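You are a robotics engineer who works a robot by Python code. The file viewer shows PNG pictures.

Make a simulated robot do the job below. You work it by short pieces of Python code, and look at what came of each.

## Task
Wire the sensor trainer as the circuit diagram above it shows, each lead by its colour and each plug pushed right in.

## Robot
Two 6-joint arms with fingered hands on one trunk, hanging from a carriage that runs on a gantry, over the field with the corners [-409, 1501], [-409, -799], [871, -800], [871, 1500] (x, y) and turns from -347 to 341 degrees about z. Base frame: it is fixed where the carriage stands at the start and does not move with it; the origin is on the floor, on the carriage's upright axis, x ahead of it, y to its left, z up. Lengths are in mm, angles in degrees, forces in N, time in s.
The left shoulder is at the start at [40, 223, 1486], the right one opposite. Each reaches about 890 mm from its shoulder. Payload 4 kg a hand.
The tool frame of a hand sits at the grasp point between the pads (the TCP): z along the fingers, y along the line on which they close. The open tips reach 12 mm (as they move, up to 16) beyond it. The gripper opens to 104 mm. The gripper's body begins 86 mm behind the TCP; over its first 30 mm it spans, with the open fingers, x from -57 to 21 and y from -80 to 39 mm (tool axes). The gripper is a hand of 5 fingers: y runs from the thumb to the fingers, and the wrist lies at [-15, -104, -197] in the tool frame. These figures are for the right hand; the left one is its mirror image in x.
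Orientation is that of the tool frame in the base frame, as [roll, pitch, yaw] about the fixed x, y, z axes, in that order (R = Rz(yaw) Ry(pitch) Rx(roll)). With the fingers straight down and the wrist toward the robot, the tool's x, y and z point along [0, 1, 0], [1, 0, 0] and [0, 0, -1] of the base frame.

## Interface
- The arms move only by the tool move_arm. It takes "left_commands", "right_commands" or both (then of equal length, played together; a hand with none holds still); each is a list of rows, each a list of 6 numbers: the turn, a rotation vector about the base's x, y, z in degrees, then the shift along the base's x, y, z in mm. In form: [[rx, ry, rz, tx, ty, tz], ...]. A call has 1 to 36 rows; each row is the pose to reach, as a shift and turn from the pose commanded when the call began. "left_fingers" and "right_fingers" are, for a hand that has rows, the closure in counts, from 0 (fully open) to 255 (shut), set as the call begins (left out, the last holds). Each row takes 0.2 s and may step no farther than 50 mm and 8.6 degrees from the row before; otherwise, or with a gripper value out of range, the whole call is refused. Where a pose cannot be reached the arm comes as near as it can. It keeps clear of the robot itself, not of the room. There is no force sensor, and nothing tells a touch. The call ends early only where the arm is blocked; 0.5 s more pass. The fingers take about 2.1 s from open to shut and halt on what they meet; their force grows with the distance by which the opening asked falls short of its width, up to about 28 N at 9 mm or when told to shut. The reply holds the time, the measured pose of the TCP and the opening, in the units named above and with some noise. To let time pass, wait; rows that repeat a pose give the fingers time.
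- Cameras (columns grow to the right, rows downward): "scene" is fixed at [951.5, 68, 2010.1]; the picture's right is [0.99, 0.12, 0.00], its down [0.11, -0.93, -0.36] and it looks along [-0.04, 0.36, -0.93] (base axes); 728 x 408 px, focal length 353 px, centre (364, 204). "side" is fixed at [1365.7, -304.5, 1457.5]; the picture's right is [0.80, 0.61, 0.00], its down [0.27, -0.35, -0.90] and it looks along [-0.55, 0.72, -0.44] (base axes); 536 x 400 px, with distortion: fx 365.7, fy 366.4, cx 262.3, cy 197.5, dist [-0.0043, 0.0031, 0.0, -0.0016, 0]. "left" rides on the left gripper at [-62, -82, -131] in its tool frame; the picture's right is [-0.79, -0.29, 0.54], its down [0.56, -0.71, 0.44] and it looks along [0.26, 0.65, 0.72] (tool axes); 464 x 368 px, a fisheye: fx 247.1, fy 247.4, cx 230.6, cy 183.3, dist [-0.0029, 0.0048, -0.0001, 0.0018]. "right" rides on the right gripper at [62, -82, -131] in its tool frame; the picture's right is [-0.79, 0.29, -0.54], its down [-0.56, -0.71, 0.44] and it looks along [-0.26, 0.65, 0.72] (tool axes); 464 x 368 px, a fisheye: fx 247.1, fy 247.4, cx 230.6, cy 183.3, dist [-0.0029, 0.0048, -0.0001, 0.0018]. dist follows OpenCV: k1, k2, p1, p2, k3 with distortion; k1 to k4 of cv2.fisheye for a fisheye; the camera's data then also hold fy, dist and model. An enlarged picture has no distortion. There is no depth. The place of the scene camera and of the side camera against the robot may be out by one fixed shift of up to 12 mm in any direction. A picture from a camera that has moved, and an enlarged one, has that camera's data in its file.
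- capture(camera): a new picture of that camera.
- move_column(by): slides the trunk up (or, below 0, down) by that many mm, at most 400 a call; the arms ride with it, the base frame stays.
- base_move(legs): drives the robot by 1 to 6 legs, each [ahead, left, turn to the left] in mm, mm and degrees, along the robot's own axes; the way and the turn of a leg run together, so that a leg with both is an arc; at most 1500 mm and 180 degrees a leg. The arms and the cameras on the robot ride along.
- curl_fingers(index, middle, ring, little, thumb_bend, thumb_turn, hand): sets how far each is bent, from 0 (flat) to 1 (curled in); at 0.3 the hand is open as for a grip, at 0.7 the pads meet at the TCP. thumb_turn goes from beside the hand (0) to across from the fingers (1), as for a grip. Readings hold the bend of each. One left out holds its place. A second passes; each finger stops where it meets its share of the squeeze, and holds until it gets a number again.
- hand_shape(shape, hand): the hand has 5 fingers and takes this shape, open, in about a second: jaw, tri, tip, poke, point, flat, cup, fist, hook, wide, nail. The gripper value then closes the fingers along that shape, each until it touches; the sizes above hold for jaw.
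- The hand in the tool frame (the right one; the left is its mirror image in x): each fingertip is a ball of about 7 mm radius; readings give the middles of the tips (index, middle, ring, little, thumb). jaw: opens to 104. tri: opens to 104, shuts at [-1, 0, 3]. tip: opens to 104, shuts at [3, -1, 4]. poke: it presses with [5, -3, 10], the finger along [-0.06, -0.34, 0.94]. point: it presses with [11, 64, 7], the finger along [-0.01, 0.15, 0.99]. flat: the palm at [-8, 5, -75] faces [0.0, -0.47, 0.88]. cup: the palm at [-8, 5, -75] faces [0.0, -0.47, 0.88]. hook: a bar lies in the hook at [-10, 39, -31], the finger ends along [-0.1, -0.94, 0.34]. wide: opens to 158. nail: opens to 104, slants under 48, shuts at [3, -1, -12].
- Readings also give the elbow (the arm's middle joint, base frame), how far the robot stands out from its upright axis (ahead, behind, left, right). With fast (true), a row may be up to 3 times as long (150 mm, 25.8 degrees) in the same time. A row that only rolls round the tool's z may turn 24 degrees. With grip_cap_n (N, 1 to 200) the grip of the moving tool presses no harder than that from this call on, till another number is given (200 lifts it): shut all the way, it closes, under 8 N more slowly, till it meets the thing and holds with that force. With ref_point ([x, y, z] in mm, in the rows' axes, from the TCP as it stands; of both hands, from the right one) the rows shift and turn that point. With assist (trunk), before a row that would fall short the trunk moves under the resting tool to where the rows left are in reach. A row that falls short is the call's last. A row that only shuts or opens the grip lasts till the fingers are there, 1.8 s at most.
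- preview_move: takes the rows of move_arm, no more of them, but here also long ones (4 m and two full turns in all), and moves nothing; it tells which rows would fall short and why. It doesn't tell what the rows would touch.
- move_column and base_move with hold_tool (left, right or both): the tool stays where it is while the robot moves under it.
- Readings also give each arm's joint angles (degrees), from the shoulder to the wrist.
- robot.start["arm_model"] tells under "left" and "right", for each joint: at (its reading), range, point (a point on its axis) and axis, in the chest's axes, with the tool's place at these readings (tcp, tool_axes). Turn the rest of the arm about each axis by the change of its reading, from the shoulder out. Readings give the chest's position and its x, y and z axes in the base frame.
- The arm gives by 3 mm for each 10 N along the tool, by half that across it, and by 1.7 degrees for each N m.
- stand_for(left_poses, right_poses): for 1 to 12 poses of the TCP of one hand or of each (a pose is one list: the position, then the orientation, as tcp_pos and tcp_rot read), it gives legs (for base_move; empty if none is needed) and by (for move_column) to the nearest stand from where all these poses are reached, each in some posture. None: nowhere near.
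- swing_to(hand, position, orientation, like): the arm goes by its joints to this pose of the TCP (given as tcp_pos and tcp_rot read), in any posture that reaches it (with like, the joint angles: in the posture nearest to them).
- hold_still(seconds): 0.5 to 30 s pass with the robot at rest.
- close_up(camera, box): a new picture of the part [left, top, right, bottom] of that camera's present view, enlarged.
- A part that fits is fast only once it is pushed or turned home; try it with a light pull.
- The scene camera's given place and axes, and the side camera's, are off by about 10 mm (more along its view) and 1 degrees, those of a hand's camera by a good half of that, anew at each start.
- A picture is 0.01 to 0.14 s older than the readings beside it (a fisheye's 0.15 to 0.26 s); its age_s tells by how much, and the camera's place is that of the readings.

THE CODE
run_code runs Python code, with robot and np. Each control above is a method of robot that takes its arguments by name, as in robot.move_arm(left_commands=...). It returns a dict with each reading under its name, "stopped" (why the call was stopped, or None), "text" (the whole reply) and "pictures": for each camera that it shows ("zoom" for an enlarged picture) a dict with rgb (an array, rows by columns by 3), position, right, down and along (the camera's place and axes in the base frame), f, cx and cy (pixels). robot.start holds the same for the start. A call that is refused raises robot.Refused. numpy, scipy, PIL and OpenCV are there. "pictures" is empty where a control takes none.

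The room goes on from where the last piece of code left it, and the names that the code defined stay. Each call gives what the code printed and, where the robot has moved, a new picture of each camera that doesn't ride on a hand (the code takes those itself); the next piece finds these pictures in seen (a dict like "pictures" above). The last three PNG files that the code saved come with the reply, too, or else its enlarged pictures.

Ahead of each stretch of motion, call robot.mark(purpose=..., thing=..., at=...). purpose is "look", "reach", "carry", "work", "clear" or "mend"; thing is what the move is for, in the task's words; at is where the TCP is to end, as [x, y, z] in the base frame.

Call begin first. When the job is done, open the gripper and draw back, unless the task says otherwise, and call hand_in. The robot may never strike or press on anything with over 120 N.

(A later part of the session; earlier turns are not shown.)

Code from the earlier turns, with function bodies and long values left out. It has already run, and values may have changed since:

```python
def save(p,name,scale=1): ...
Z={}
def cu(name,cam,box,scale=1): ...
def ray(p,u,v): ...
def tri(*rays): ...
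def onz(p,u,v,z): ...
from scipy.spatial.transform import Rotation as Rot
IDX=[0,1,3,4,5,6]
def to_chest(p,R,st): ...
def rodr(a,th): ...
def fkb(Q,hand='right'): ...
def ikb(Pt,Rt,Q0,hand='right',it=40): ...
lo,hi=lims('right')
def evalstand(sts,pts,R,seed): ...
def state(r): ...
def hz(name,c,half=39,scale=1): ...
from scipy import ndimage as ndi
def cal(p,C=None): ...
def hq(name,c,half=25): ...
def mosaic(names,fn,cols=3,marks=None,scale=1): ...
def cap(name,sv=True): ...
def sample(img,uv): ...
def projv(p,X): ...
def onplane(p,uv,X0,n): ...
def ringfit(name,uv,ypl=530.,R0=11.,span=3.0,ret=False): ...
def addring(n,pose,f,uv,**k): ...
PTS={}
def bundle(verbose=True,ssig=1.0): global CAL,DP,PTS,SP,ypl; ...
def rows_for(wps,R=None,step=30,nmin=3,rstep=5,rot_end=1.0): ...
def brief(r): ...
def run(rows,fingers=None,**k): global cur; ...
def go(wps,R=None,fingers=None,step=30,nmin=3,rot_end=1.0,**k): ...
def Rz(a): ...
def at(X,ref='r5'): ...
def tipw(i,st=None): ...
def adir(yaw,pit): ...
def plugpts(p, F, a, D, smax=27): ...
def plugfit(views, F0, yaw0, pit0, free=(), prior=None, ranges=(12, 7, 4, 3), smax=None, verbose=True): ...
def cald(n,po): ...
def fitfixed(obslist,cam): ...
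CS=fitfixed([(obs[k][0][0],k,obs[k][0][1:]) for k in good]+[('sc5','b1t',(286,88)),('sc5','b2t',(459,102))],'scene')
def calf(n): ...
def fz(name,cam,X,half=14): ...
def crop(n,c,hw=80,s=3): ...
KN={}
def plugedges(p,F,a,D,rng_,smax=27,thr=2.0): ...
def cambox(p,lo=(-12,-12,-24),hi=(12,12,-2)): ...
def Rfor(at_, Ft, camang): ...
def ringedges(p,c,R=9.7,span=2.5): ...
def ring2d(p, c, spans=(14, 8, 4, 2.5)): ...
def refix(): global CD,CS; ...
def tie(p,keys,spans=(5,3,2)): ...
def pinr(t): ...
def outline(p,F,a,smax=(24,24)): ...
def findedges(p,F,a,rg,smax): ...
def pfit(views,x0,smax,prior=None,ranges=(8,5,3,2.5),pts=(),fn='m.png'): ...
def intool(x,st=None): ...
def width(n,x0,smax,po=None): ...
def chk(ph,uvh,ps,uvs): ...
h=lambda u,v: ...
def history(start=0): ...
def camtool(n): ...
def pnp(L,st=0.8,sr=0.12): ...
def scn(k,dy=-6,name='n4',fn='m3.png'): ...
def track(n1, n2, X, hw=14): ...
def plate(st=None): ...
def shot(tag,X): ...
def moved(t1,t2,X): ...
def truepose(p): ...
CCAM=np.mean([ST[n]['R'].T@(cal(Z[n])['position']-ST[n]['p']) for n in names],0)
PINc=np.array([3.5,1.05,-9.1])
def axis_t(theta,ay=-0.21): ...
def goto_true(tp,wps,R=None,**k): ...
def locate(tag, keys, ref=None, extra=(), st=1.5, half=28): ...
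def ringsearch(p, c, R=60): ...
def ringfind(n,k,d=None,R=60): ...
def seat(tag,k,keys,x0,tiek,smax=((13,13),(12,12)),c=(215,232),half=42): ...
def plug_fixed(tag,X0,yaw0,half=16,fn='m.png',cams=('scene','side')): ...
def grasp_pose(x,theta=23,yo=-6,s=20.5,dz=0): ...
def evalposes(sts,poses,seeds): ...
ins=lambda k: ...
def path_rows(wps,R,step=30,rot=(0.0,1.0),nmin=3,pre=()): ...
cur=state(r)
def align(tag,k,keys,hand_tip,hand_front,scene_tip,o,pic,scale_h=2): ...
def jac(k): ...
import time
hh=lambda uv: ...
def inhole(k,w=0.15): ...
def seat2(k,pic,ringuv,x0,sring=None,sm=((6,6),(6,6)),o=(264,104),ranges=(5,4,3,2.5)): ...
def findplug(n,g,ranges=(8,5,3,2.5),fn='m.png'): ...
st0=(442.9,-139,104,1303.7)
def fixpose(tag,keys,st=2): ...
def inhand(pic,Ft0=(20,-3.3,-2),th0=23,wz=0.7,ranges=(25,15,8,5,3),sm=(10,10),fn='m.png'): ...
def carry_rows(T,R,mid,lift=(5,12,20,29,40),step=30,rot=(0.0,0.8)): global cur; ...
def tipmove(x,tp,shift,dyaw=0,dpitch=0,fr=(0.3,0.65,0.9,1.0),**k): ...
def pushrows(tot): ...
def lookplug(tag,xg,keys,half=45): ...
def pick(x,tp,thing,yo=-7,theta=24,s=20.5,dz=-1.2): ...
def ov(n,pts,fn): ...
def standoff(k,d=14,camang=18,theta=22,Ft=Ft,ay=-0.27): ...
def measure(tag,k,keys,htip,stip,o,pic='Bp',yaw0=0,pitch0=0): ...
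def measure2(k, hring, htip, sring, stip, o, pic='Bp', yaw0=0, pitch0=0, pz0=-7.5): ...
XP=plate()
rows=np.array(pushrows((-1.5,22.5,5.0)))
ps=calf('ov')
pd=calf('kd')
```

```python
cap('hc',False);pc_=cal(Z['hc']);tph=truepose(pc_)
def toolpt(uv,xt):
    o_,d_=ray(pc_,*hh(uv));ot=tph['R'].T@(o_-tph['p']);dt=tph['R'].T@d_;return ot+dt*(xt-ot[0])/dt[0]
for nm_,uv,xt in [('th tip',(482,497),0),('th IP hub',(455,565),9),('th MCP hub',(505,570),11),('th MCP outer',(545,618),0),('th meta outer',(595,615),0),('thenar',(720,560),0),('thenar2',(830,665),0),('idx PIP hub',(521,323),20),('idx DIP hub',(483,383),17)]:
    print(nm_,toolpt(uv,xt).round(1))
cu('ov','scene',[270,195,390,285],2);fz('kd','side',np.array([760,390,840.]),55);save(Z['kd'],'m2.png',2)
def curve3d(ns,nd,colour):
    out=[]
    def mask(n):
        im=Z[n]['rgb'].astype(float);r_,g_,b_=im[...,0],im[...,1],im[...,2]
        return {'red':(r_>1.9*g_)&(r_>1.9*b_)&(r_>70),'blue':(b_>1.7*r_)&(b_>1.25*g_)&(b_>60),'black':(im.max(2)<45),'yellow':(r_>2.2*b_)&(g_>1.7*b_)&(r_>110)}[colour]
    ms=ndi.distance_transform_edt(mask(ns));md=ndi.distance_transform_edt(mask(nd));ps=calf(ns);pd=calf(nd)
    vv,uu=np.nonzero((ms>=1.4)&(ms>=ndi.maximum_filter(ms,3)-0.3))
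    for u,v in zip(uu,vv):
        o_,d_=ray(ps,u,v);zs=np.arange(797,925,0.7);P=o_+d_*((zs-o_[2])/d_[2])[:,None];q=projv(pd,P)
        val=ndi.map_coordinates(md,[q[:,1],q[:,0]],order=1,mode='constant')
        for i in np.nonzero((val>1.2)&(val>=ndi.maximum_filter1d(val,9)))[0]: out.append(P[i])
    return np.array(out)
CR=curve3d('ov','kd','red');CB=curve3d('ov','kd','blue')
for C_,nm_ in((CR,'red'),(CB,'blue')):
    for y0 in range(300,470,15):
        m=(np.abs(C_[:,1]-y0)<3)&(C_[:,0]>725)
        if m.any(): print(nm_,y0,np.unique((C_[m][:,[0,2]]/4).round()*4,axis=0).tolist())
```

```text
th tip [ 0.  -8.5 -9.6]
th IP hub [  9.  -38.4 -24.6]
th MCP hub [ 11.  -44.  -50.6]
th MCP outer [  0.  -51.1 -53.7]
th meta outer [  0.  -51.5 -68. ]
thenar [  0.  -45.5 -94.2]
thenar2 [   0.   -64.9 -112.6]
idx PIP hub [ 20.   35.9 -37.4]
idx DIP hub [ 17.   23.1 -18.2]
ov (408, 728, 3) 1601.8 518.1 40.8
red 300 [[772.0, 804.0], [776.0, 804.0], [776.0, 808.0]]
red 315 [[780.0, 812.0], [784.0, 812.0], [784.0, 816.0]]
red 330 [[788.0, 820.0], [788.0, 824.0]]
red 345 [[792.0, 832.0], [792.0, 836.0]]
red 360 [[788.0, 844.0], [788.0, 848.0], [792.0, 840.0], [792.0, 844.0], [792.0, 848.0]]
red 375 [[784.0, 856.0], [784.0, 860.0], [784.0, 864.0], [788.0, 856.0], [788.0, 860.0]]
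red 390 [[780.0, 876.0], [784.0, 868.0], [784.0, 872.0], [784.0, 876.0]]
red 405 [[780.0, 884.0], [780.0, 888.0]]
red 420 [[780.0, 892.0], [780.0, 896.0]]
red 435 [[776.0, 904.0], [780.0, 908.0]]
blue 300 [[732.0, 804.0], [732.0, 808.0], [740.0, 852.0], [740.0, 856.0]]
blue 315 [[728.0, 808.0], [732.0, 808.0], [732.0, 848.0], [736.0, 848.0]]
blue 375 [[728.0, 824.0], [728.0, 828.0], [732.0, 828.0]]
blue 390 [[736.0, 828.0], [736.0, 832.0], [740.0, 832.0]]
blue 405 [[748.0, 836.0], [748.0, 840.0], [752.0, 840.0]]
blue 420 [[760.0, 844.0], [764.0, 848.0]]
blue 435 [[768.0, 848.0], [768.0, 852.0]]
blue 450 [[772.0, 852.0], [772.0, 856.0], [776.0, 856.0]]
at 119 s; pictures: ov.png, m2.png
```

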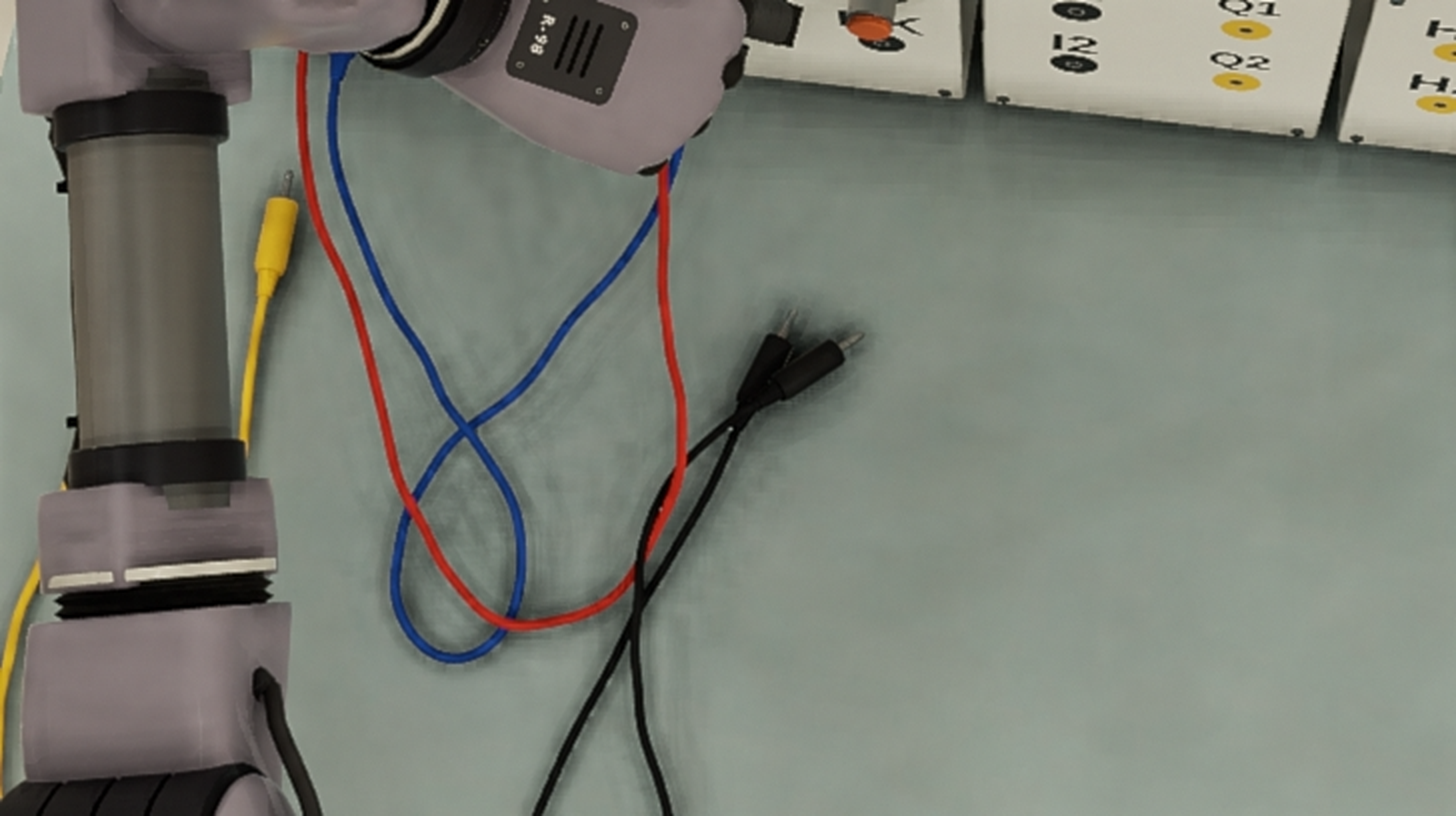

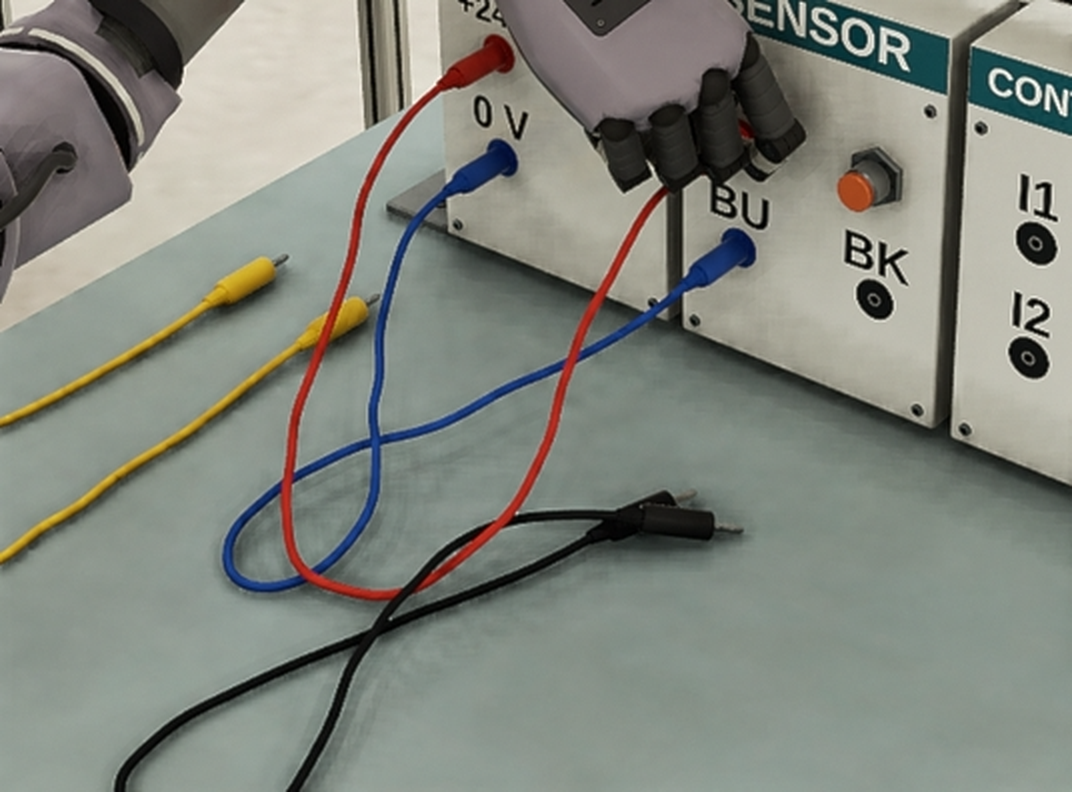

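```python
ps=calf('k2s');pd=calf('k2d');ps['skip']=();pd['skip']=()
xK2=pfit([ps,pd],[842.3,401.2,803.3,-46.5,-12],[(14,26),(24,24)],ranges=(6,4,3,2.5),fn='m1.png')
xK1=pfit([ps],[819.7,402.3,803.4,-19,0],[(26,26)],prior=lambda x:[(x[2]-803.4)/0.02,x[4]/0.05],ranges=(8,5,3,2.5),fn='m2.png')
def Rplug(x,theta,ay,camang):
    R0=Rfor(axis_t(theta,ay),np.array([19.5,-4,-1.5]),camang)
    return Rz(x[3])@Rot.from_euler('x',x[4],degrees=True).as_matrix()@R0
HP={'th':(-0.3,-17,-13.3),'ix':(7.6,15,-12.2),'IP':(0,-40,-25),'DIP':(9,27,-18),'MCPo':(0,-54,-54),'then':(0,-45,-94),'then2':(0,-65,-112),'hypo':(-45,-55,-108),'mid':KN['mid'],'ring':KN['ring'],'lit':KN['lit'],'wrist':(-15,-104,-197),'cam':CCAM}
for th_,ca in ((27,17.5),(24,17.5)):
    R=Rplug(xK2,th_,-0.26,ca);T=xK2[:3]-7*adir(*xK2[3:5])-R@PINc
    print(th_,ca,'T',T,Rot.from_matrix(R).as_euler('xyz',degrees=True))
    print({k:(T+R@np.array(v,float)).round(0).tolist() for k,v in HP.items()})
    ps_=[(T,R),(T+[0,0,28],R),(T+[10,10,100],R),standoff('BK',14,20,24),standoff('BK',-24,20,24),standoff('I2',14,20),standoff('I2',-24,20)]
    Q,mg,s_=evalposes([st0],ps_,[cur['q'][IDX]]);print(Q[0].round(0),mg.round(0))
```

```text
F [842.53, 401.36, 803.15] yaw/pitch [-46.2, -13.5] tip [852.33, 410.74, 799.9] [(68, 61, 0.58), (70, 57, 0.36)]
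F [819.83, 403.04, 803.4] yaw/pitch [-17.2, -0.0] tip [823.96, 416.36, 803.4] [(82, 78, 0.37)]
27 17.5 T [835.05 397.93 795.41] [-172.4   -10.72   24.83]
{'th': [826.0, 410.0, 811.0], 'ix': [847.0, 385.0, 807.0], 'IP': [815.0, 429.0, 825.0], 'DIP': [853.0, 374.0, 811.0], 'MCPo': [805.0, 435.0, 855.0], 'then': [805.0, 419.0, 893.0], 'then2': [794.0, 434.0, 913.0], 'hypo': [759.0, 407.0, 899.0], 'mid': [838.0, 358.0, 815.0], 'ring': [816.0, 356.0, 817.0], 'lit': [794.0, 353.0, 825.0], 'wrist': [754.0, 445.0, 998.0], 'cam': [844.0, 469.0, 948.0]}
[[  23.   19.   64.   -3. -113.  160.]
 [  23.   20.   69.   -2. -115.  160.]
 [  26.   23.   77.   -1. -115.  157.]
 [  15.   21.   80.  -14.  -92.  123.]
 [  23.   20.   69.  -16.  -88.  121.]
 [  14.   30.   76.   -5.  -88.  120.]
 [  24.   28.   63.   -9.  -84.  118.]] [[  2. -18. -89.  23.  27.  27.  31.]]
24 17.5 T [834.69 397.61 795.48] [-173.15   -7.97   25.49]
{'th': [826.0, 410.0, 811.0], 'ix': [847.0, 385.0, 807.0], 'IP': [815.0, 429.0, 825.0], 'DIP': [853.0, 374.0, 811.0], 'MCPo': [807.0, 437.0, 855.0], 'then': [808.0, 422.0, 893.0], 'then2': [798.0, 437.0, 913.0], 'hypo': [762.0, 409.0, 902.0], 'mid': [839.0, 358.0, 817.0], 'ring': [817.0, 356.0, 819.0], 'lit': [795.0, 353.0, 828.0], 'wrist': [761.0, 451.0, 999.0], 'cam': [849.0, 473.0, 945.0]}
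[[  24.   19.   62.   -1. -113.  158.]
 [  24.   20.   68.    0. -115.  158.]
 [  27.   24.   76.    1. -115.  155.]
 [  15.   21.   80.  -14.  -92.  123.]
 [  23.   20.   69.  -16.  -88.  121.]
 [  14.   30.   76.   -5.  -88.  120.]
 [  24.   28.   63.   -9.  -84.  118.]] [[  2. -24. -96.  23.  27.  27.  31.]]
at 119 s; pictures: m1.png, m2.png
```

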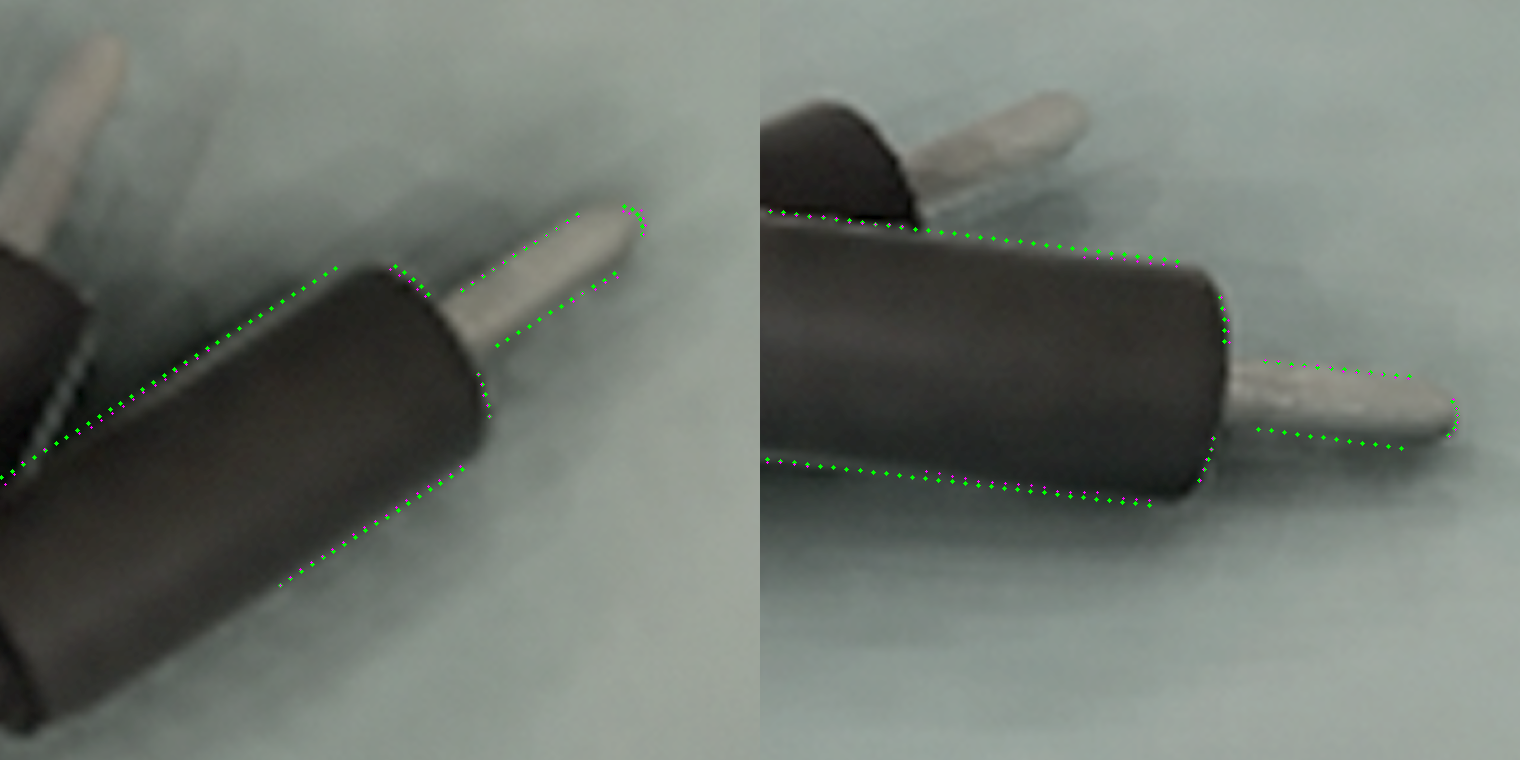

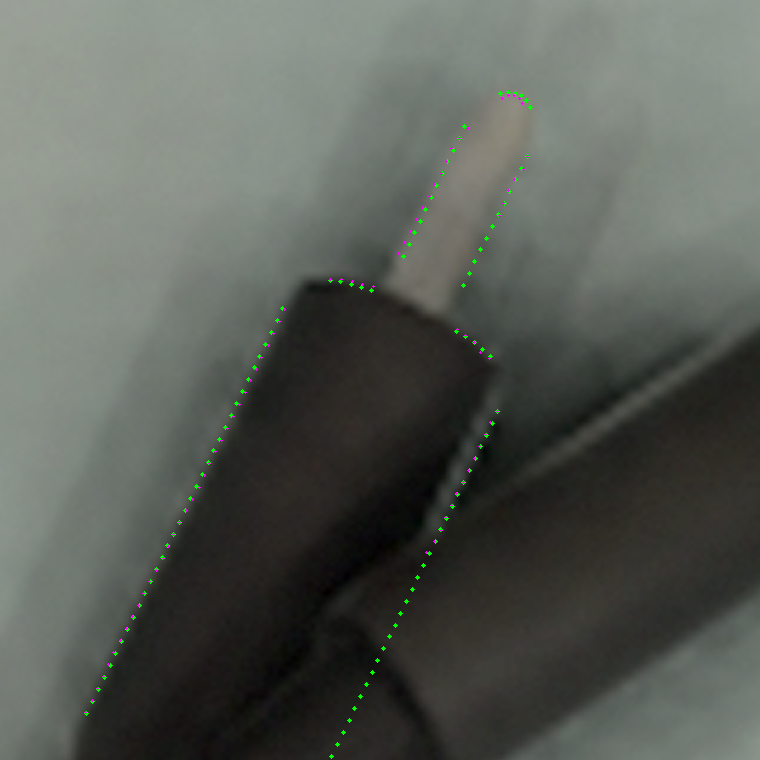

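```python
RK2=Rplug(xK2,27,-0.26,17.5);TK2=xK2[:3]-7*adir(*xK2[3:5])-RK2@PINc
P_={'K2':(TK2,RK2),'K2up':(TK2+[10,10,70],RK2),'BK':standoff('BK',-24,20,24),'K1':grasp_pose(xK1,24,-7,20,-1),'I2':standoff('I2',-24,20),
 'Y1':grasp_pose(np.array([551,436,803.4,0,0]),24,-7,20,-1),'Y2':grasp_pose(np.array([611,436,803.4,0,0]),24,-7,20,-1),'H2':standoff('H2',-24,20),'Q1':standoff('Q1',-24,22),'Q1s':standoff('Q1',36,22),'Yr':grasp_pose(np.array([590,400,803.4,45,0]),24,-7,20,-1)}
def evalposes2(sts,poses,seeds):
    Pt=[];Rt=[]
    for st in sts:
        for p,R in poses:
            a,b=to_chest(p,R,st);Pt.append(a);Rt.append(b)
    Pt=np.array(Pt);Rt=np.array(Rt);best=None
    for seed in seeds:
        Q,e,s=ikb(Pt,Rt,np.tile(seed,(len(Pt),1)).astype(float),it=30)
        mg=np.minimum(Q-lo,hi-Q).min(1);mg=np.minimum(mg,164-Q[:,5]);mg[e>1]=-e[e>1];mg[Q[:,4]>-8]=np.minimum(mg[Q[:,4]>-8],-1)
        if best is None: best=[Q,mg]
        else:
            m=mg>best[1];best[0][m]=Q[m];best[1][m]=mg[m]
    return best[0].reshape(len(sts),len(poses),6),best[1].reshape(len(sts),-1)
print(list(P_))
sts=[(442.9,-139,104,z) for z in (1304,1344,1384,1424,1464)]+[(x_,y_,hd_,z) for x_,y_,hd_ in ((380,-139,104),(442.9,-139,114),(380,-100,100),(442.9,-139,94)) for z in (1304,1384)]
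Q,mg=evalposes2(sts,list(P_.values()),[cur['q'][IDX],[10,15,70,-20,-80,100]])
for s_,m_,q_ in zip(sts,mg,Q): print(s_,m_.round(0),q_[0].round(0))
```

```text
['K2', 'K2up', 'BK', 'K1', 'I2', 'Y1', 'Y2', 'H2', 'Q1', 'Q1s', 'Yr']
(442.9, -139, 104, 1304) [  2. -54.  27.  21.  31.   5.  11.  33.  29.  24.  15.] [  23.   19.   64.   -3. -113.  160.]
(442.9, -139, 104, 1344) [ 3. -7. 34. 26. 39.  6. 12. -3. 36. 29. 16.] [  25.   17.   54.   -4. -105.  161.]
(442.9, -139, 104, 1384) [  2.   5.  37.  22.  42.   8.  13. -37.  43.  36.  17.] [ 28.  16.  41.  -6. -95. 162.]
(442.9, -139, 104, 1424) [ -1.   4.  33.  18.  24.   9.  14. -67.  35.  42.  18.] [ 41.  14.   9.  -9. -75. 165.]
(442.9, -139, 104, 1464) [-29.   2.  11.  11. -27.  -3.   9. -83.  -2.  41.  19.] [ 32.  13.  22.  -7. -79. 164.]
(380, -139, 104, 1304) [  7. -22.  31.  24.  38.  11.  19. -36.  38.  32.  26.] [  24.   25.   59.    2. -108.  157.]
(380, -139, 104, 1384) [  6.   8.  40.  23.  28.  13.  19. -86.  31.  44.  26.] [ 32.  21.  31.  -3. -88. 158.]
(442.9, -139, 114, 1304) [ -2. -67.  23.  16.  29.  13.  20.  45.  30. -16.  26.] [   8.   33.   77.   18. -115.  172.]
(442.9, -139, 114, 1384) [ -4.  -6.  30.  14.  35.  15.  21. -10.  37.  23.  26.] [  13.   27.   57.   10. -100.  168.]
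(380, -100, 100, 1304) [  4. -42.  29.  24.  35.   5.  13.  18.  34.  29.  20.] [  20.   22.   67.   -1. -111.  156.]
(380, -100, 100, 1384) [  7.   8.  41.  25.  43.   9.  15. -55.  45.  41.  21.] [ 25.  18.  45.  -5. -94. 157.]
(442.9, -139, 94, 1304) [  8.  -5.  30.  24.  38. -32.   3. -10.  36.  27.   6.] [  35.    7.   47.  -16. -105.  156.]
(442.9, -139, 94, 1384) [ -4.   8.  30.  24.  17.   2.   6. -65.  27.  40.  10.] [ 46.   6.  11. -17. -81. 163.]
at 119 s; pictures: none, as the robot has not moved
```

```python
CK=curve3d('ov','kd','black')
for y0 in range(270,380,10):
    m=(np.abs(CK[:,1]-y0)<1.5)&(CK[:,0]>740)&(CK[:,2]<835)
    if m.any(): print('black',y0,np.unique((CK[m][:,[0,2]]/3).round()*3,axis=0).tolist())
for nm_,uv,xt in [('mid PIP hub',(545,390),-1),('mid DIP hub',(535,445),-2)]: print(nm_,toolpt(uv,xt).round(1))
```

```text
black 270 [[771.0, 798.0], [774.0, 798.0], [783.0, 807.0], [783.0, 813.0]]
black 280 [[774.0, 798.0], [777.0, 798.0], [780.0, 813.0]]
black 290 [[780.0, 798.0], [783.0, 816.0]]
black 300 [[780.0, 798.0], [780.0, 816.0], [780.0, 819.0], [789.0, 828.0], [792.0, 831.0]]
black 310 [[780.0, 816.0], [780.0, 819.0], [786.0, 798.0], [786.0, 801.0], [789.0, 798.0], [789.0, 801.0], [795.0, 834.0]]
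black 320 [[780.0, 819.0], [789.0, 798.0], [792.0, 798.0]]
black 330 [[795.0, 798.0], [795.0, 801.0], [798.0, 801.0], [801.0, 831.0], [804.0, 831.0]]
black 340 [[798.0, 798.0], [798.0, 801.0], [801.0, 801.0], [804.0, 828.0], [807.0, 828.0]]
black 350 [[792.0, 816.0], [795.0, 816.0], [801.0, 801.0], [804.0, 801.0], [807.0, 822.0], [807.0, 825.0]]
black 360 [[801.0, 813.0], [801.0, 816.0], [804.0, 801.0], [804.0, 816.0], [807.0, 801.0], [807.0, 804.0], [810.0, 819.0]]
black 370 [[801.0, 798.0], [807.0, 804.0], [810.0, 813.0]]
mid PIP hub [ -1.   28.3 -27.3]
mid DIP hub [ -2.    5.9 -28.3]
at 119 s; pictures: none, as the robot has not moved
```

```python
def seg(a,b,r1,r2=None,n=8):
    a=np.array(a,float);b=np.array(b,float);r2=r1 if r2 is None else r2;t=np.linspace(0,1,n)[:,None];return np.c_[a+(b-a)*t,r1+(r2-r1)*t[:,0]]
def chain(pts,r,n=6): return np.vstack([seg(a,b,r,n=n) for a,b in zip(pts[:-1],pts[1:])])
def handmodel(op=3):
    th=(0,-13.5-op,-13.3);ix=(7.3,9.5+op,-12.2)
    return {'thumb':np.vstack([seg(th,(0,-38-op,-25),7,9),seg((0,-38-op,-25),(0,-42-op/2,-52),9,11),seg((0,-42,-52),(-3,-30,-95),11,17)]),
     'index':np.vstack([seg(ix,(9.5,24+op,-18.5),7,8),seg((9.5,24+op,-18.5),(11.5,40+op,-35),8,9)]),
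     'mid':chain([(-10,31,-27.5),(-10.5,6,-29),(-11,-4,-53.8)],8.5),'ring':chain([(-30,26.3,-31.3),(-28,2,-37),(-25.4,-5.6,-61.3)],8.5),
     'lit':chain([(-49.5,18.4,-42.5),(-46,-1,-47),(-41.6,-8.8,-67)],8),'palm':np.vstack([seg((0,-45,-118),(-38,-45,-118),20),seg((0,-22,-95),(-40,-22,-98),17)])}
def plugmodel(x):
    a=adir(*x[3:5]);F=x[:3];sp=[]
    u=np.cross(a,[0,0,1]);u/=np.linalg.norm(u);v=np.cross(u,a)
    body=np.array([np.r_[F-t*a+5.7*(np.cos(p)*u+np.sin(p)*v),0.5] for t in np.arange(0.5,30.6,2) for p in np.radians(np.arange(0,360,20))])
    return body,seg(F,F+12.5*a,1.8)
def clr(A,B): return (np.linalg.norm(A[:,None,:3]-B[None,:,:3],axis=2)-A[:,None,3]-B[None,:,3]).min()
k1b,k1p=plugmodel(xK1)
k2c=chain([(820,380,810),(810,370,813),(802,360,815),(793,350,816),(785,337,817),(780,320,819),(780,300,817)],2.2)
red=chain([(776,470,913),(779,435,906),(780,420,894),(780,405,886),(783,390,872),(786,375,859),(790,360,845),(792,345,834),(788,330,822),(783,315,813)],1.9)
def check(T,R,op=3):
    H={k:np.c_[T+v[:,:3]@R.T,v[:,3]] for k,v in handmodel(op).items()};allh=np.vstack(list(H.values()))
    return dict(k1b=clr(allh,k1b),k1p=clr(allh,k1p),k2c=clr(allh,k2c),red_l=clr(H['lit'],red),red_p=clr(np.vstack([H['palm'],H['thumb']]),red),th=H['thumb'][0,2],ix=H['index'][0,2],tab=min((H[k][:,2]-H[k][:,3]).min() for k in ('mid','ring','lit'))-797)
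for s_ in (5,7,9):
  for th_ in (18,23,28):
    for ca in (12,17.5):
      for ay in (-0.26,-0.33):
        R=Rplug(xK2,th_,ay,ca);T=xK2[:3]-s_*adir(*xK2[3:5])-R@PINc
        print(s_,th_,ca,ay,{k:round(float(v),1) for k,v in check(T,R,2).items()})
```

```text
5 18 12 -0.26 {'k1b': 4.0, 'k1p': 1.7, 'k2c': 4.1, 'red_l': 1.2, 'red_p': 6.5, 'th': 811.5, 'ix': 805.5, 'tab': 11.2}
5 18 12 -0.33 {'k1b': 4.9, 'k1p': 1.7, 'k2c': 3.5, 'red_l': 0.1, 'red_p': 3.1, 'th': 811.0, 'ix': 805.8, 'tab': 12.3}
5 18 17.5 -0.26 {'k1b': 3.4, 'k1p': 0.1, 'k2c': 4.1, 'red_l': -0.3, 'red_p': -0.6, 'th': 810.0, 'ix': 806.5, 'tab': 13.6}
5 18 17.5 -0.33 {'k1b': 4.4, 'k1p': 0.1, 'k2c': 3.5, 'red_l': -0.1, 'red_p': -4.5, 'th': 809.5, 'ix': 806.9, 'tab': 14.6}
5 23 12 -0.26 {'k1b': 3.8, 'k1p': 1.6, 'k2c': 0.8, 'red_l': -2.2, 'red_p': 3.0, 'th': 811.4, 'ix': 805.6, 'tab': 9.5}
5 23 12 -0.33 {'k1b': 4.8, 'k1p': 1.7, 'k2c': 0.1, 'red_l': -2.0, 'red_p': -0.6, 'th': 811.0, 'ix': 805.8, 'tab': 10.5}
5 23 17.5 -0.26 {'k1b': 3.2, 'k1p': 0.0, 'k2c': 0.9, 'red_l': -3.7, 'red_p': -3.2, 'th': 809.9, 'ix': 806.6, 'tab': 11.9}
5 23 17.5 -0.33 {'k1b': 4.2, 'k1p': 0.0, 'k2c': 0.1, 'red_l': -2.1, 'red_p': -7.3, 'th': 809.5, 'ix': 806.9, 'tab': 12.8}
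5 28 12 -0.26 {'k1b': 3.6, 'k1p': 1.5, 'k2c': -2.5, 'red_l': -5.7, 'red_p': 0.6, 'th': 811.4, 'ix': 805.6, 'tab': 7.6}
5 28 12 -0.33 {'k1b': 3.4, 'k1p': 1.7, 'k2c': -3.4, 'red_l': -3.8, 'red_p': -3.0, 'th': 811.1, 'ix': 805.9, 'tab': 8.6}
5 28 17.5 -0.26 {'k1b': 3.0, 'k1p': -0.1, 'k2c': -2.4, 'red_l': -4.3, 'red_p': -5.2, 'th': 809.9, 'ix': 806.7, 'tab': 9.9}
5 28 17.5 -0.33 {'k1b': 3.4, 'k1p': 0.1, 'k2c': -3.4, 'red_l': -1.4, 'red_p': -8.9, 'th': 809.6, 'ix': 806.9, 'tab': 10.8}
7 18 12 -0.26 {'k1b': 2.4, 'k1p': 1.5, 'k2c': 4.1, 'red_l': -0.6, 'red_p': 6.8, 'th': 811.9, 'ix': 805.9, 'tab': 11.6}
7 18 12 -0.33 {'k1b': 3.3, 'k1p': 1.5, 'k2c': 3.5, 'red_l': -1.6, 'red_p': 3.2, 'th': 811.5, 'ix': 806.3, 'tab': 12.8}
7 18 17.5 -0.26 {'k1b': 1.7, 'k1p': -0.1, 'k2c': 4.2, 'red_l': -2.0, 'red_p': -0.2, 'th': 810.4, 'ix': 807.0, 'tab': 14.1}
7 18 17.5 -0.33 {'k1b': 2.7, 'k1p': -0.2, 'k2c': 3.6, 'red_l': -2.0, 'red_p': -4.3, 'th': 810.0, 'ix': 807.3, 'tab': 15.1}
7 23 12 -0.26 {'k1b': 2.1, 'k1p': 1.4, 'k2c': 0.7, 'red_l': -4.0, 'red_p': 3.7, 'th': 811.9, 'ix': 806.0, 'tab': 9.9}
7 23 12 -0.33 {'k1b': 3.1, 'k1p': 1.4, 'k2c': 0.1, 'red_l': -3.8, 'red_p': -0.0, 'th': 811.5, 'ix': 806.3, 'tab': 11.0}
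7 23 17.5 -0.26 {'k1b': 1.5, 'k1p': -0.2, 'k2c': 0.8, 'red_l': -5.7, 'red_p': -2.3, 'th': 810.4, 'ix': 807.1, 'tab': 12.3}
7 23 17.5 -0.33 {'k1b': 2.5, 'k1p': -0.2, 'k2c': 0.2, 'red_l': -3.9, 'red_p': -6.3, 'th': 810.0, 'ix': 807.4, 'tab': 13.2}
7 28 12 -0.26 {'k1b': 1.9, 'k1p': 1.4, 'k2c': -2.6, 'red_l': -7.5, 'red_p': 1.4, 'th': 811.9, 'ix': 806.1, 'tab': 8.0}
7 28 12 -0.33 {'k1b': 3.0, 'k1p': 1.4, 'k2c': -3.3, 'red_l': -5.5, 'red_p': -2.0, 'th': 811.6, 'ix': 806.3, 'tab': 9.1}
7 28 17.5 -0.26 {'k1b': 1.3, 'k1p': -0.3, 'k2c': -2.4, 'red_l': -5.5, 'red_p': -4.1, 'th': 810.4, 'ix': 807.2, 'tab': 10.4}
7 28 17.5 -0.33 {'k1b': 2.4, 'k1p': -0.2, 'k2c': -3.2, 'red_l': -2.5, 'red_p': -7.8, 'th': 810.1, 'ix': 807.4, 'tab': 11.2}
9 18 12 -0.26 {'k1b': 0.8, 'k1p': 1.4, 'k2c': 4.1, 'red_l': -2.5, 'red_p': 7.1, 'th': 812.4, 'ix': 806.4, 'tab': 12.1}
9 18 12 -0.33 {'k1b': 1.7, 'k1p': 1.3, 'k2c': 3.5, 'red_l': -3.6, 'red_p': 3.4, 'th': 811.9, 'ix': 806.7, 'tab': 13.3}
9 18 17.5 -0.26 {'k1b': 0.0, 'k1p': -0.2, 'k2c': 4.2, 'red_l': -3.8, 'red_p': 0.4, 'th': 810.9, 'ix': 807.5, 'tab': 14.6}
9 18 17.5 -0.33 {'k1b': 1.0, 'k1p': -0.4, 'k2c': 3.6, 'red_l': -3.8, 'red_p': -3.8, 'th': 810.4, 'ix': 807.8, 'tab': 15.5}
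9 23 12 -0.26 {'k1b': 0.6, 'k1p': 1.4, 'k2c': 0.7, 'red_l': -5.7, 'red_p': 4.5, 'th': 812.4, 'ix': 806.5, 'tab': 10.4}
9 23 12 -0.33 {'k1b': 1.5, 'k1p': 1.3, 'k2c': 0.1, 'red_l': -5.4, 'red_p': 0.8, 'th': 812.0, 'ix': 806.8, 'tab': 11.5}
9 23 17.5 -0.26 {'k1b': -0.2, 'k1p': -0.3, 'k2c': 0.8, 'red_l': -7.5, 'red_p': -1.6, 'th': 810.9, 'ix': 807.6, 'tab': 12.8}
9 23 17.5 -0.33 {'k1b': 0.8, 'k1p': -0.4, 'k2c': 0.3, 'red_l': -5.5, 'red_p': -5.4, 'th': 810.5, 'ix': 807.8, 'tab': 13.7}
9 28 12 -0.26 {'k1b': 0.4, 'k1p': 1.3, 'k2c': -2.6, 'red_l': -8.8, 'red_p': 2.3, 'th': 812.4, 'ix': 806.6, 'tab': 8.5}
9 28 12 -0.33 {'k1b': 1.4, 'k1p': 1.3, 'k2c': -3.3, 'red_l': -6.8, 'red_p': -1.1, 'th': 812.0, 'ix': 806.8, 'tab': 9.5}
9 28 17.5 -0.26 {'k1b': -0.4, 'k1p': -0.4, 'k2c': -2.5, 'red_l': -6.1, 'red_p': -3.2, 'th': 810.8, 'ix': 807.6, 'tab': 10.9}
9 28 17.5 -0.33 {'k1b': 0.6, 'k1p': -0.4, 'k2c': -3.2, 'red_l': -3.2, 'red_p': -6.6, 'th': 810.5, 'ix': 807.8, 'tab': 11.7}
at 119 s; pictures: none, as the robot has not moved
```

```python
def check(T,R,op=3):
    H={k:np.c_[T+v[:,:3]@R.T,v[:,3]] for k,v in handmodel(op).items()};allh=np.vstack(list(H.values()))
    return dict(k1b=clr(allh,k1b),k1p=clr(allh,k1p),k2c=clr(allh,k2c),red_l=clr(H['lit'],red),red_p=clr(np.vstack([H['palm'],H['thumb']]),red),th=H['thumb'][0,2],ix=H['index'][0,2],ixlow=(H['index'][:,2]-H['index'][:,3]).min()-797,tab=min((H[k][:,2]-H[k][:,3]).min() for k in ('mid','ring','lit'))-797)
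for s_ in (13,16,19):
  for th_ in (21,25):
    for ca in (8,2,-4):
        R=Rplug(xK2,th_,-0.26,ca);T=xK2[:3]-s_*adir(*xK2[3:5])-R@PINc
        Q,mg=evalposes2([(442.9,-139,104,1304)],[(T,R),(T+[0,0,30],R)],[cur['q'][IDX]])
        print(s_,th_,ca,{k:round(float(v),1) for k,v in check(T,R,3).items()},mg.round(0),Q[0,0].round(0))
```

```text
13 21 8 {'k1b': -0.3, 'k1p': 2.8, 'k2c': 2.0, 'red_l': -7.4, 'red_p': 11.3, 'th': 814.6, 'ix': 806.4, 'ixlow': 2.4, 'tab': 10.2} [[  2. -24.]] [  19.   24.   72.   14. -113.  162.]
13 21 2 {'k1b': 1.2, 'k1p': 4.6, 'k2c': 1.8, 'red_l': -6.3, 'red_p': 17.5, 'th': 816.2, 'ix': 805.1, 'ixlow': 1.0, 'tab': 7.5} [[-2. -4.]] [  15.   27.   78.   22. -111.  166.]
13 21 -4 {'k1b': 2.8, 'k1p': 6.4, 'k2c': 1.5, 'red_l': -5.5, 'red_p': 23.3, 'th': 817.7, 'ix': 803.9, 'ixlow': -1.9, 'tab': 4.8} [[-6. -2.]] [  12.   31.   83.   30. -107.  170.]
13 25 8 {'k1b': -0.4, 'k1p': 2.7, 'k2c': -0.8, 'red_l': -9.0, 'red_p': 9.3, 'th': 814.6, 'ix': 806.4, 'ixlow': 2.4, 'tab': 8.8} [[ -1. -17.]] [  18.   23.   74.   11. -112.  165.]
13 25 2 {'k1b': 1.1, 'k1p': 4.6, 'k2c': -1.1, 'red_l': -8.3, 'red_p': 14.9, 'th': 816.2, 'ix': 805.2, 'ixlow': 0.9, 'tab': 6.2} [[-4. -6.]] [  14.   26.   80.   19. -110.  168.]
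13 25 -4 {'k1b': 2.7, 'k1p': 6.4, 'k2c': -1.3, 'red_l': -7.1, 'red_p': 20.2, 'th': 817.7, 'ix': 803.9, 'ixlow': -1.9, 'tab': 3.5} [[ -2. -15.]] [  10.   29.   84.   27. -106.  172.]
16 21 8 {'k1b': -1.0, 'k1p': 3.2, 'k2c': 1.9, 'red_l': -8.7, 'red_p': 12.4, 'th': 815.3, 'ix': 807.1, 'ixlow': 3.1, 'tab': 10.9} [[  1. -27.]] [  19.   24.   73.   14. -114.  162.]
16 21 2 {'k1b': 0.7, 'k1p': 5.0, 'k2c': 1.7, 'red_l': -8.5, 'red_p': 18.5, 'th': 816.9, 'ix': 805.8, 'ixlow': 1.7, 'tab': 8.2} [[-2. -6.]] [  15.   27.   79.   22. -111.  166.]
16 21 -4 {'k1b': 2.4, 'k1p': 6.7, 'k2c': 1.4, 'red_l': -8.1, 'red_p': 24.0, 'th': 818.4, 'ix': 804.6, 'ixlow': -1.2, 'tab': 5.5} [[-6. -4.]] [  11.   31.   84.   30. -107.  170.]
16 25 8 {'k1b': -1.0, 'k1p': 3.2, 'k2c': -0.9, 'red_l': -7.0, 'red_p': 10.6, 'th': 815.3, 'ix': 807.1, 'ixlow': 3.1, 'tab': 9.5} [[ -1. -20.]] [  17.   23.   75.   11. -113.  165.]
16 25 2 {'k1b': 0.6, 'k1p': 5.0, 'k2c': -1.2, 'red_l': -8.3, 'red_p': 16.2, 'th': 816.9, 'ix': 805.9, 'ixlow': 1.6, 'tab': 6.9} [[-5. -6.]] [  14.   26.   81.   19. -110.  169.]
16 25 -4 {'k1b': 2.3, 'k1p': 6.6, 'k2c': -1.4, 'red_l': -9.3, 'red_p': 21.4, 'th': 818.4, 'ix': 804.6, 'ixlow': -1.2, 'tab': 4.2} [[ -4. -17.]] [  10.   29.   85.   27. -106.  172.]
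19 21 8 {'k1b': -0.4, 'k1p': 3.9, 'k2c': 2.0, 'red_l': -7.2, 'red_p': 13.5, 'th': 816.0, 'ix': 807.8, 'ixlow': 3.8, 'tab': 11.6} [[  1. -30.]] [  18.   24.   74.   14. -114.  163.]
19 21 2 {'k1b': 1.2, 'k1p': 5.6, 'k2c': 1.8, 'red_l': -8.1, 'red_p': 19.6, 'th': 817.6, 'ix': 806.5, 'ixlow': 2.4, 'tab': 8.9} [[-3. -9.]] [  15.   27.   80.   22. -112.  167.]
19 21 -4 {'k1b': 2.7, 'k1p': 7.2, 'k2c': 1.5, 'red_l': -9.3, 'red_p': 25.0, 'th': 819.1, 'ix': 805.3, 'ixlow': -0.5, 'tab': 6.2} [[-7. -7.]] [  11.   31.   84.   30. -107.  171.]
19 25 8 {'k1b': -0.4, 'k1p': 3.9, 'k2c': -0.6, 'red_l': -5.2, 'red_p': 11.8, 'th': 816.0, 'ix': 807.8, 'ixlow': 3.8, 'tab': 10.2} [[ -1. -22.]] [  17.   23.   76.   11. -113.  165.]
19 25 2 {'k1b': 1.1, 'k1p': 5.6, 'k2c': -0.9, 'red_l': -5.6, 'red_p': 17.4, 'th': 817.6, 'ix': 806.6, 'ixlow': 2.3, 'tab': 7.6} [[-5. -2.]] [  13.   26.   81.   19. -111.  169.]
19 25 -4 {'k1b': 2.7, 'k1p': 7.2, 'k2c': -1.3, 'red_l': -6.6, 'red_p': 22.6, 'th': 819.1, 'ix': 805.3, 'ixlow': -0.5, 'tab': 4.9} [[ -6. -19.]] [  10.   29.   86.   27. -106.  172.]
at 119 s; pictures: none, as the robot has not moved
```

```python
RK2=Rplug(xK2,22.5,-0.24,3.5);TK2=xK2[:3]-19.5*adir(*xK2[3:5])-RK2@PINc;print(TK2,{k:round(float(v),1) for k,v in check(TK2,RK2,3).items()})
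print({k:(TK2+RK2@np.array(v,float)).round(0).tolist() for k,v in HP.items()})
P_['K2']=(TK2,RK2);P_['K2up']=(TK2+[8,8,60],RK2)
keys=['K2','K2up','BK','K1','I2','Y1','Y2','Yr']
sts=[(x_,y_,hd_,z) for x_ in (260,320,380,443) for y_ in (-139,-90,-40) for hd_ in (80,88,96,104) for z in (1304,1344,1384)]
Q,mg=evalposes2(sts,[P_[k] for k in keys],[cur['q'][IDX]])
sc_=mg[:,:5].min(1)
for i in np.argsort(-np.minimum(sc_,mg[:,5:].min(1)+3))[:14]: print(sts[i],mg[i].round(0),Q[i,0].round(0))
print()
for i in np.argsort(-sc_)[:8]: print(sts[i],mg[i].round(0),Q[i,0].round(0))
print(robot.start['text'][:1500] if 'text' in robot.start else '')
```

```text
[824.34 390.78 799.36] {'k1b': 1.0, 'k1p': 5.5, 'k2c': 1.1, 'red_l': -8.3, 'red_p': 18.2, 'th': 817.5, 'ix': 806.9, 'ixlow': 2.9, 'tab': 8.8}
{'th': [819.0, 401.0, 818.0], 'ix': [838.0, 377.0, 806.0], 'IP': [812.0, 417.0, 836.0], 'DIP': [844.0, 365.0, 807.0], 'MCPo': [809.0, 420.0, 868.0], 'then': [817.0, 399.0, 903.0], 'then2': [811.0, 410.0, 927.0], 'hypo': [773.0, 386.0, 918.0], 'mid': [831.0, 348.0, 813.0], 'ring': [809.0, 346.0, 819.0], 'lit': [790.0, 342.0, 831.0], 'wrist': [791.0, 410.0, 1019.0], 'cam': [868.0, 440.0, 954.0]}
(260, -40, 96, 1384) [16. 13. 48. 28. 30. 17. 25. 35.] [ 13.  33.  57.  22. -89. 148.]
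(320, -90, 96, 1384) [15. 13. 44. 29. 22. 12. 18. 26.] [ 22.  25.  52.  13. -90. 149.]
(260, -40, 96, 1344) [13. 10. 43. 29. 45. 16. 25. 37.] [  9.  37.  68.  26. -96. 151.]
(260, -40, 88, 1344) [20. 10. 44. 39. 30. 10. 18. 29.] [ 23.  26.  57.  11. -95. 142.]
(380, -90, 96, 1384) [ 9.  9. 38. 28. 41.  6. 12. 17.] [ 18.  20.  61.  10. -96. 155.]
(320, -139, 104, 1344) [10.  8. 45. 27. 24. 19. 26. 35.] [ 18.  35.  57.  24. -95. 154.]
(320, -40, 88, 1384) [17. 11. 37. 33. 36.  4. 11. 19.] [ 20.  19.  58.   6. -93. 147.]
(320, -90, 88, 1344) [19. 10. 36. 33. 19.  4. 11. 18.] [ 30.  18.  51.   3. -95. 145.]
(320, -40, 96, 1384) [10.  7. 44. 28. 49. 10. 17. 26.] [  9.  28.  69.  19. -94. 154.]
(320, -90, 96, 1344) [13.  7. 42. 32. 40. 10. 18. 26.] [ 19.  28.  63.  16. -99. 151.]
(380, -139, 96, 1344) [12.  7. 38. 32. 27.  6. 12. 18.] [ 28.  19.  54.   7. -98. 152.]
(260, -90, 96, 1304) [15.  7. 41. 33. 32. 17. 26. 39.] [  21.   35.   61.   21. -100.  147.]
(260, -90, 104, 1344) [11.  7. 45. 23. 33. 25. 34. 44.] [  8.  43.  62.  34. -91. 153.]
(260, -40, 96, 1304) [ 9.  6. 36. 30. 45. 15. 25. 33.] [   7.   41.   77.   31. -101.  155.]

(260, -40, 96, 1384) [16. 13. 48. 28. 30. 17. 25. 35.] [ 13.  33.  57.  22. -89. 148.]
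(320, -90, 96, 1384) [15. 13. 44. 29. 22. 12. 18. 26.] [ 22.  25.  52.  13. -90. 149.]
(380, -90, 88, 1384) [15. 12. 30. 26. 22.  1.  6. 11.] [ 28.  11.  49.  -1. -92. 149.]
(320, -40, 88, 1384) [17. 11. 37. 33. 36.  4. 11. 19.] [ 20.  19.  58.   6. -93. 147.]
(380, -40, 80, 1384) [ 18.  11.  23.  20.  30. -73.  -4.   4.] [ 26.   4.  54.  -8. -93. 146.]
(380, -90, 80, 1344) [ 18.  10.  23.  19.  13. -84. -13.   3.] [ 36.   3.  46.  -9. -95. 146.]
(260, -40, 96, 1344) [13. 10. 43. 29. 45. 16. 25. 37.] [  9.  37.  68.  26. -96. 151.]
(260, -40, 88, 1344) [20. 10. 44. 39. 30. 10. 18. 29.] [ 23.  26.  57.  11. -95. 142.]
time: 0.0
left_tcp_pos: [283.6, 347.9, 981.4]
left_tcp_rot: [180.0, 0.0, 90.0]
left_grip_width: 103.5
left_shape: jaw
left_bend: [0.3, 0.3, 0.3, 0.3, 0.3, 0.98]
left_fingertips: [[-11.1, 57.6, 2.9], [9.9, 58.3, 4.0], [30.7, 58.6, -0.2], [55.4, 55.7, -18.8], [-0.4, -58.2, 2.7]]
left_joint angles: [-39.4, 25.7, 0.0, 125.8, 7.8, -48.4, 19.9]
left_elbow: [-131.3, 373.6, 1228.1]
right_tcp_pos: [623.5, -19.6, 979.9]
right_tcp_rot: [180.0, 0.0, 90.0]
right_grip_width: 103.6
right_shape: jaw
right_bend: [0.3, 0.3, 0.3, 0.3, 0.3, 0.98]
right_fingertips: [[10.9, 57.9, 2.9], [-11.3, 58.8, 4.4], [-31.1, 59.3, -0.3], [-54.8, 54.6, -17.8], [0.0, -59.1, 1.6]]
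right_joint angles: [26.9, -14.5, 0.0, 64.3, 162.5, 55.1, -172.4]
right_elbow: [218.5, -135.4, 1205.0]
trunk travel left (down, up): [-659.0, 141.0]
robot x, y, heading: [-3.3, -2.7, -0.0]
stands out: [698.0, 205.0, 442.0, 291.0]
chest position: [0.2, -0.1, 1485.5]
chest axes: [[1.0, 0.0, 0.0], [0.0, 1.0, 0.0], [0.0, 0.0, 1.0]]
at 119 s; pictures: none, as the robot has not moved
```

```python
P_['Yr']=grasp_pose(np.array([590,330,803.4,70,0]),24,-7,20,-1)
keys=['K2','K2up','BK','K1','I2','Y1','Y2','Yr','Q1','Q1s','H2']
sts=[(x_,y_,hd_,z) for x_ in (320,350,380,410) for y_ in (-100,-70,-40,-10) for hd_ in (88,92,96,100) for z in (1330,1357,1384)]
Q,mg=evalposes2(sts,[P_[k] for k in keys],[cur['q'][IDX]])
use=[0,1,2,3,4,6,7,8,9]
print(keys)
for i in np.argsort(-mg[:,use].min(1))[:8]: print(sts[i],mg[i].round(0),Q[i,0].round(0))
print()
for i in np.argsort(-mg[:,use+[10]].min(1))[:8]: print(sts[i],mg[i].round(0),Q[i,10].round(0))
p=cal(Z['scene'],CS);print([onz(p,*uv,797).round() for uv in [(224,313),(465,343),(255,170)]])
```

```text
['K2', 'K2up', 'BK', 'K1', 'I2', 'Y1', 'Y2', 'Yr', 'Q1', 'Q1s', 'H2']
(320, -70, 92, 1384) [ 16.  13.  40.  32.  27.   8.  15.  32.  25.  48. -91.] [ 22.  22.  54.   9. -91. 148.]
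(350, -100, 96, 1384) [ 13.  12.  41.  29.  27.   9.  15.  30.  28.  46. -78.] [ 22.  22.  54.  11. -92. 151.]
(320, -40, 88, 1384) [ 17.  11.  37.  33.  36.   4.  11.  29.  35.  47. -78.] [ 20.  19.  58.   6. -93. 147.]
(320, -70, 96, 1384) [ 13.  11.  45.  29.  36.  11.  18.  36.  35.  47. -86.] [ 16.  26.  59.  16. -92. 151.]
(320, -40, 92, 1384) [ 14.  11.  42.  31.  43.   7.  14.  32.  43.  46. -68.] [ 15.  23.  64.  12. -94. 150.]
(350, -70, 92, 1384) [ 14.  10.  38.  31.  36.   5.  11.  27.  38.  44. -68.] [ 20.  19.  59.   8. -94. 150.]
(320, -100, 96, 1357) [ 14.  10.  45.  32.  29.  11.  18.  37.  24.  45. -96.] [ 22.  26.  56.  14. -95. 150.]
(320, -100, 100, 1384) [  12.   10.   44.   26.   25.   15.   22.   39.   21.   49. -106.] [ 18.  29.  54.  18. -90. 152.]

(380, -10, 92, 1384) [ 8.  5. 36. 30. 43. -8.  6. 21. 40. 37. 28.] [ 31.  32.  30.  -5. -50. 105.]
(410, -40, 92, 1384) [  9.   4.  32.  26.  40. -25.   4.  15.  40.  35.  23.] [ 36.  28.  25. -11. -49. 107.]
(380, -10, 88, 1384) [ 13.   5.  32.  27.  40. -34.   3.  18.  42.  38.  14.] [ 42.  27.  16. -14. -43. 105.]
(350, -10, 92, 1357) [ 9.  3. 36. 33. 41.  1.  8. 27. 39. 37. 25.] [ 35.  35.  27.  -3. -49. 100.]
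(410, -40, 96, 1384) [ 4.  3. 37. 27. 41.  0.  6. 18. 38. 35. 33.] [ 27.  33.  35.  -4. -54. 109.]
(410, -10, 92, 1384) [  7.   3.  33.  26.  41. -42.   2.  15.  37.  34.  41.] [ 24.  30.  43.  -5. -57. 108.]
(380, -40, 96, 1357) [ 4.  2. 34. 30. 39.  1.  9. 24. 37. 34. 31.] [ 30.  36.  33.  -1. -54. 104.]
(320, -10, 92, 1330) [ 8.  2. 34. 32. 40.  3. 11. 27. 39. 37. 12.] [ 45.  37.  14.  -4. -44.  95.]
[array([487.,  86., 797.]), array([1290.,   82.,  797.]), array([474., 618., 797.])]
at 119 s; pictures: none, as the robot has not moved
```

```python
robot.mark(purpose='clear',thing='red plug in BN',at=[790,440,935])
run([[0]*6],fingers=205,grip_cap_n=5)
c0=cur['p'].copy()
run(path_rows([c0+[0,-9,16],c0+[8,-32,29],c0+[30,-58,32]],cur['R'],step=24,nmin=4))
time.sleep(0.4)
cap('r24');hq('BNz',at(PTS['BN']+[0,-12,0],'r24'),40);save(Z['BNz'],'m2.png',2)
robot.mark(purpose='reach',thing='black plug lying on top',at=[float(v) for v in TK2])
r_=robot.base_move(legs=[[80,96,-10]]);cur=state(r_);brief(r_);print([l for l in r_['text'].split('\n') if 'robot x' in l])
r_=robot.move_column(by=80,hold_tool='right');cur=state(r_);brief(r_)
```

```text
t 120.1 p [776.  493.9 906.7] rot [-177.2, -20.9, 75.0] w 22.5 tips [  7.   17.  -12.3] [  0.4 -17.7 -14.1] q [  25.   10.    0.   78.  -30. -100.  115.] chest z 1304.4 stopped None
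  ! right joints allow a turn about the tool's z of: [40.0, -250.0]
t 121.6 p [804.1 436.3 938.9] rot [-177.1, -21.0, 74.9] w 20.8 tips [  7.   17.  -12.3] [ -0.7 -17.8 -12.8] q [  16.   16.    0.   96.  -25. -109.  112.] chest z 1304.4 stopped None
  ! right joints allow a turn about the tool's z of: [10.0, -150.0]
t 123.1 p [790.2 428.6 939. ] rot [-177.2, -20.9, 65.0] w 20.7 tips [  7.   17.  -12.3] [ -0.7 -17.8 -12.8] q [  16.   16.    0.   96.  -25. -109.  112.] chest z 1304.8 stopped None
['robot x, y, heading: [338.2, -76.5, 93.8]']
t 125.0 p [790.8 428.4 938.8] rot [-177.2, -20.9, 65.0] w 20.7 tips [  7.   17.  -12.3] [ -0.7 -17.8 -12.8] q [ 12.  14.   0.  87. -26. -98. 119.] chest z 1381.5 stopped None
at 125 s; pictures: scene, side, r24.png, m2.png
```

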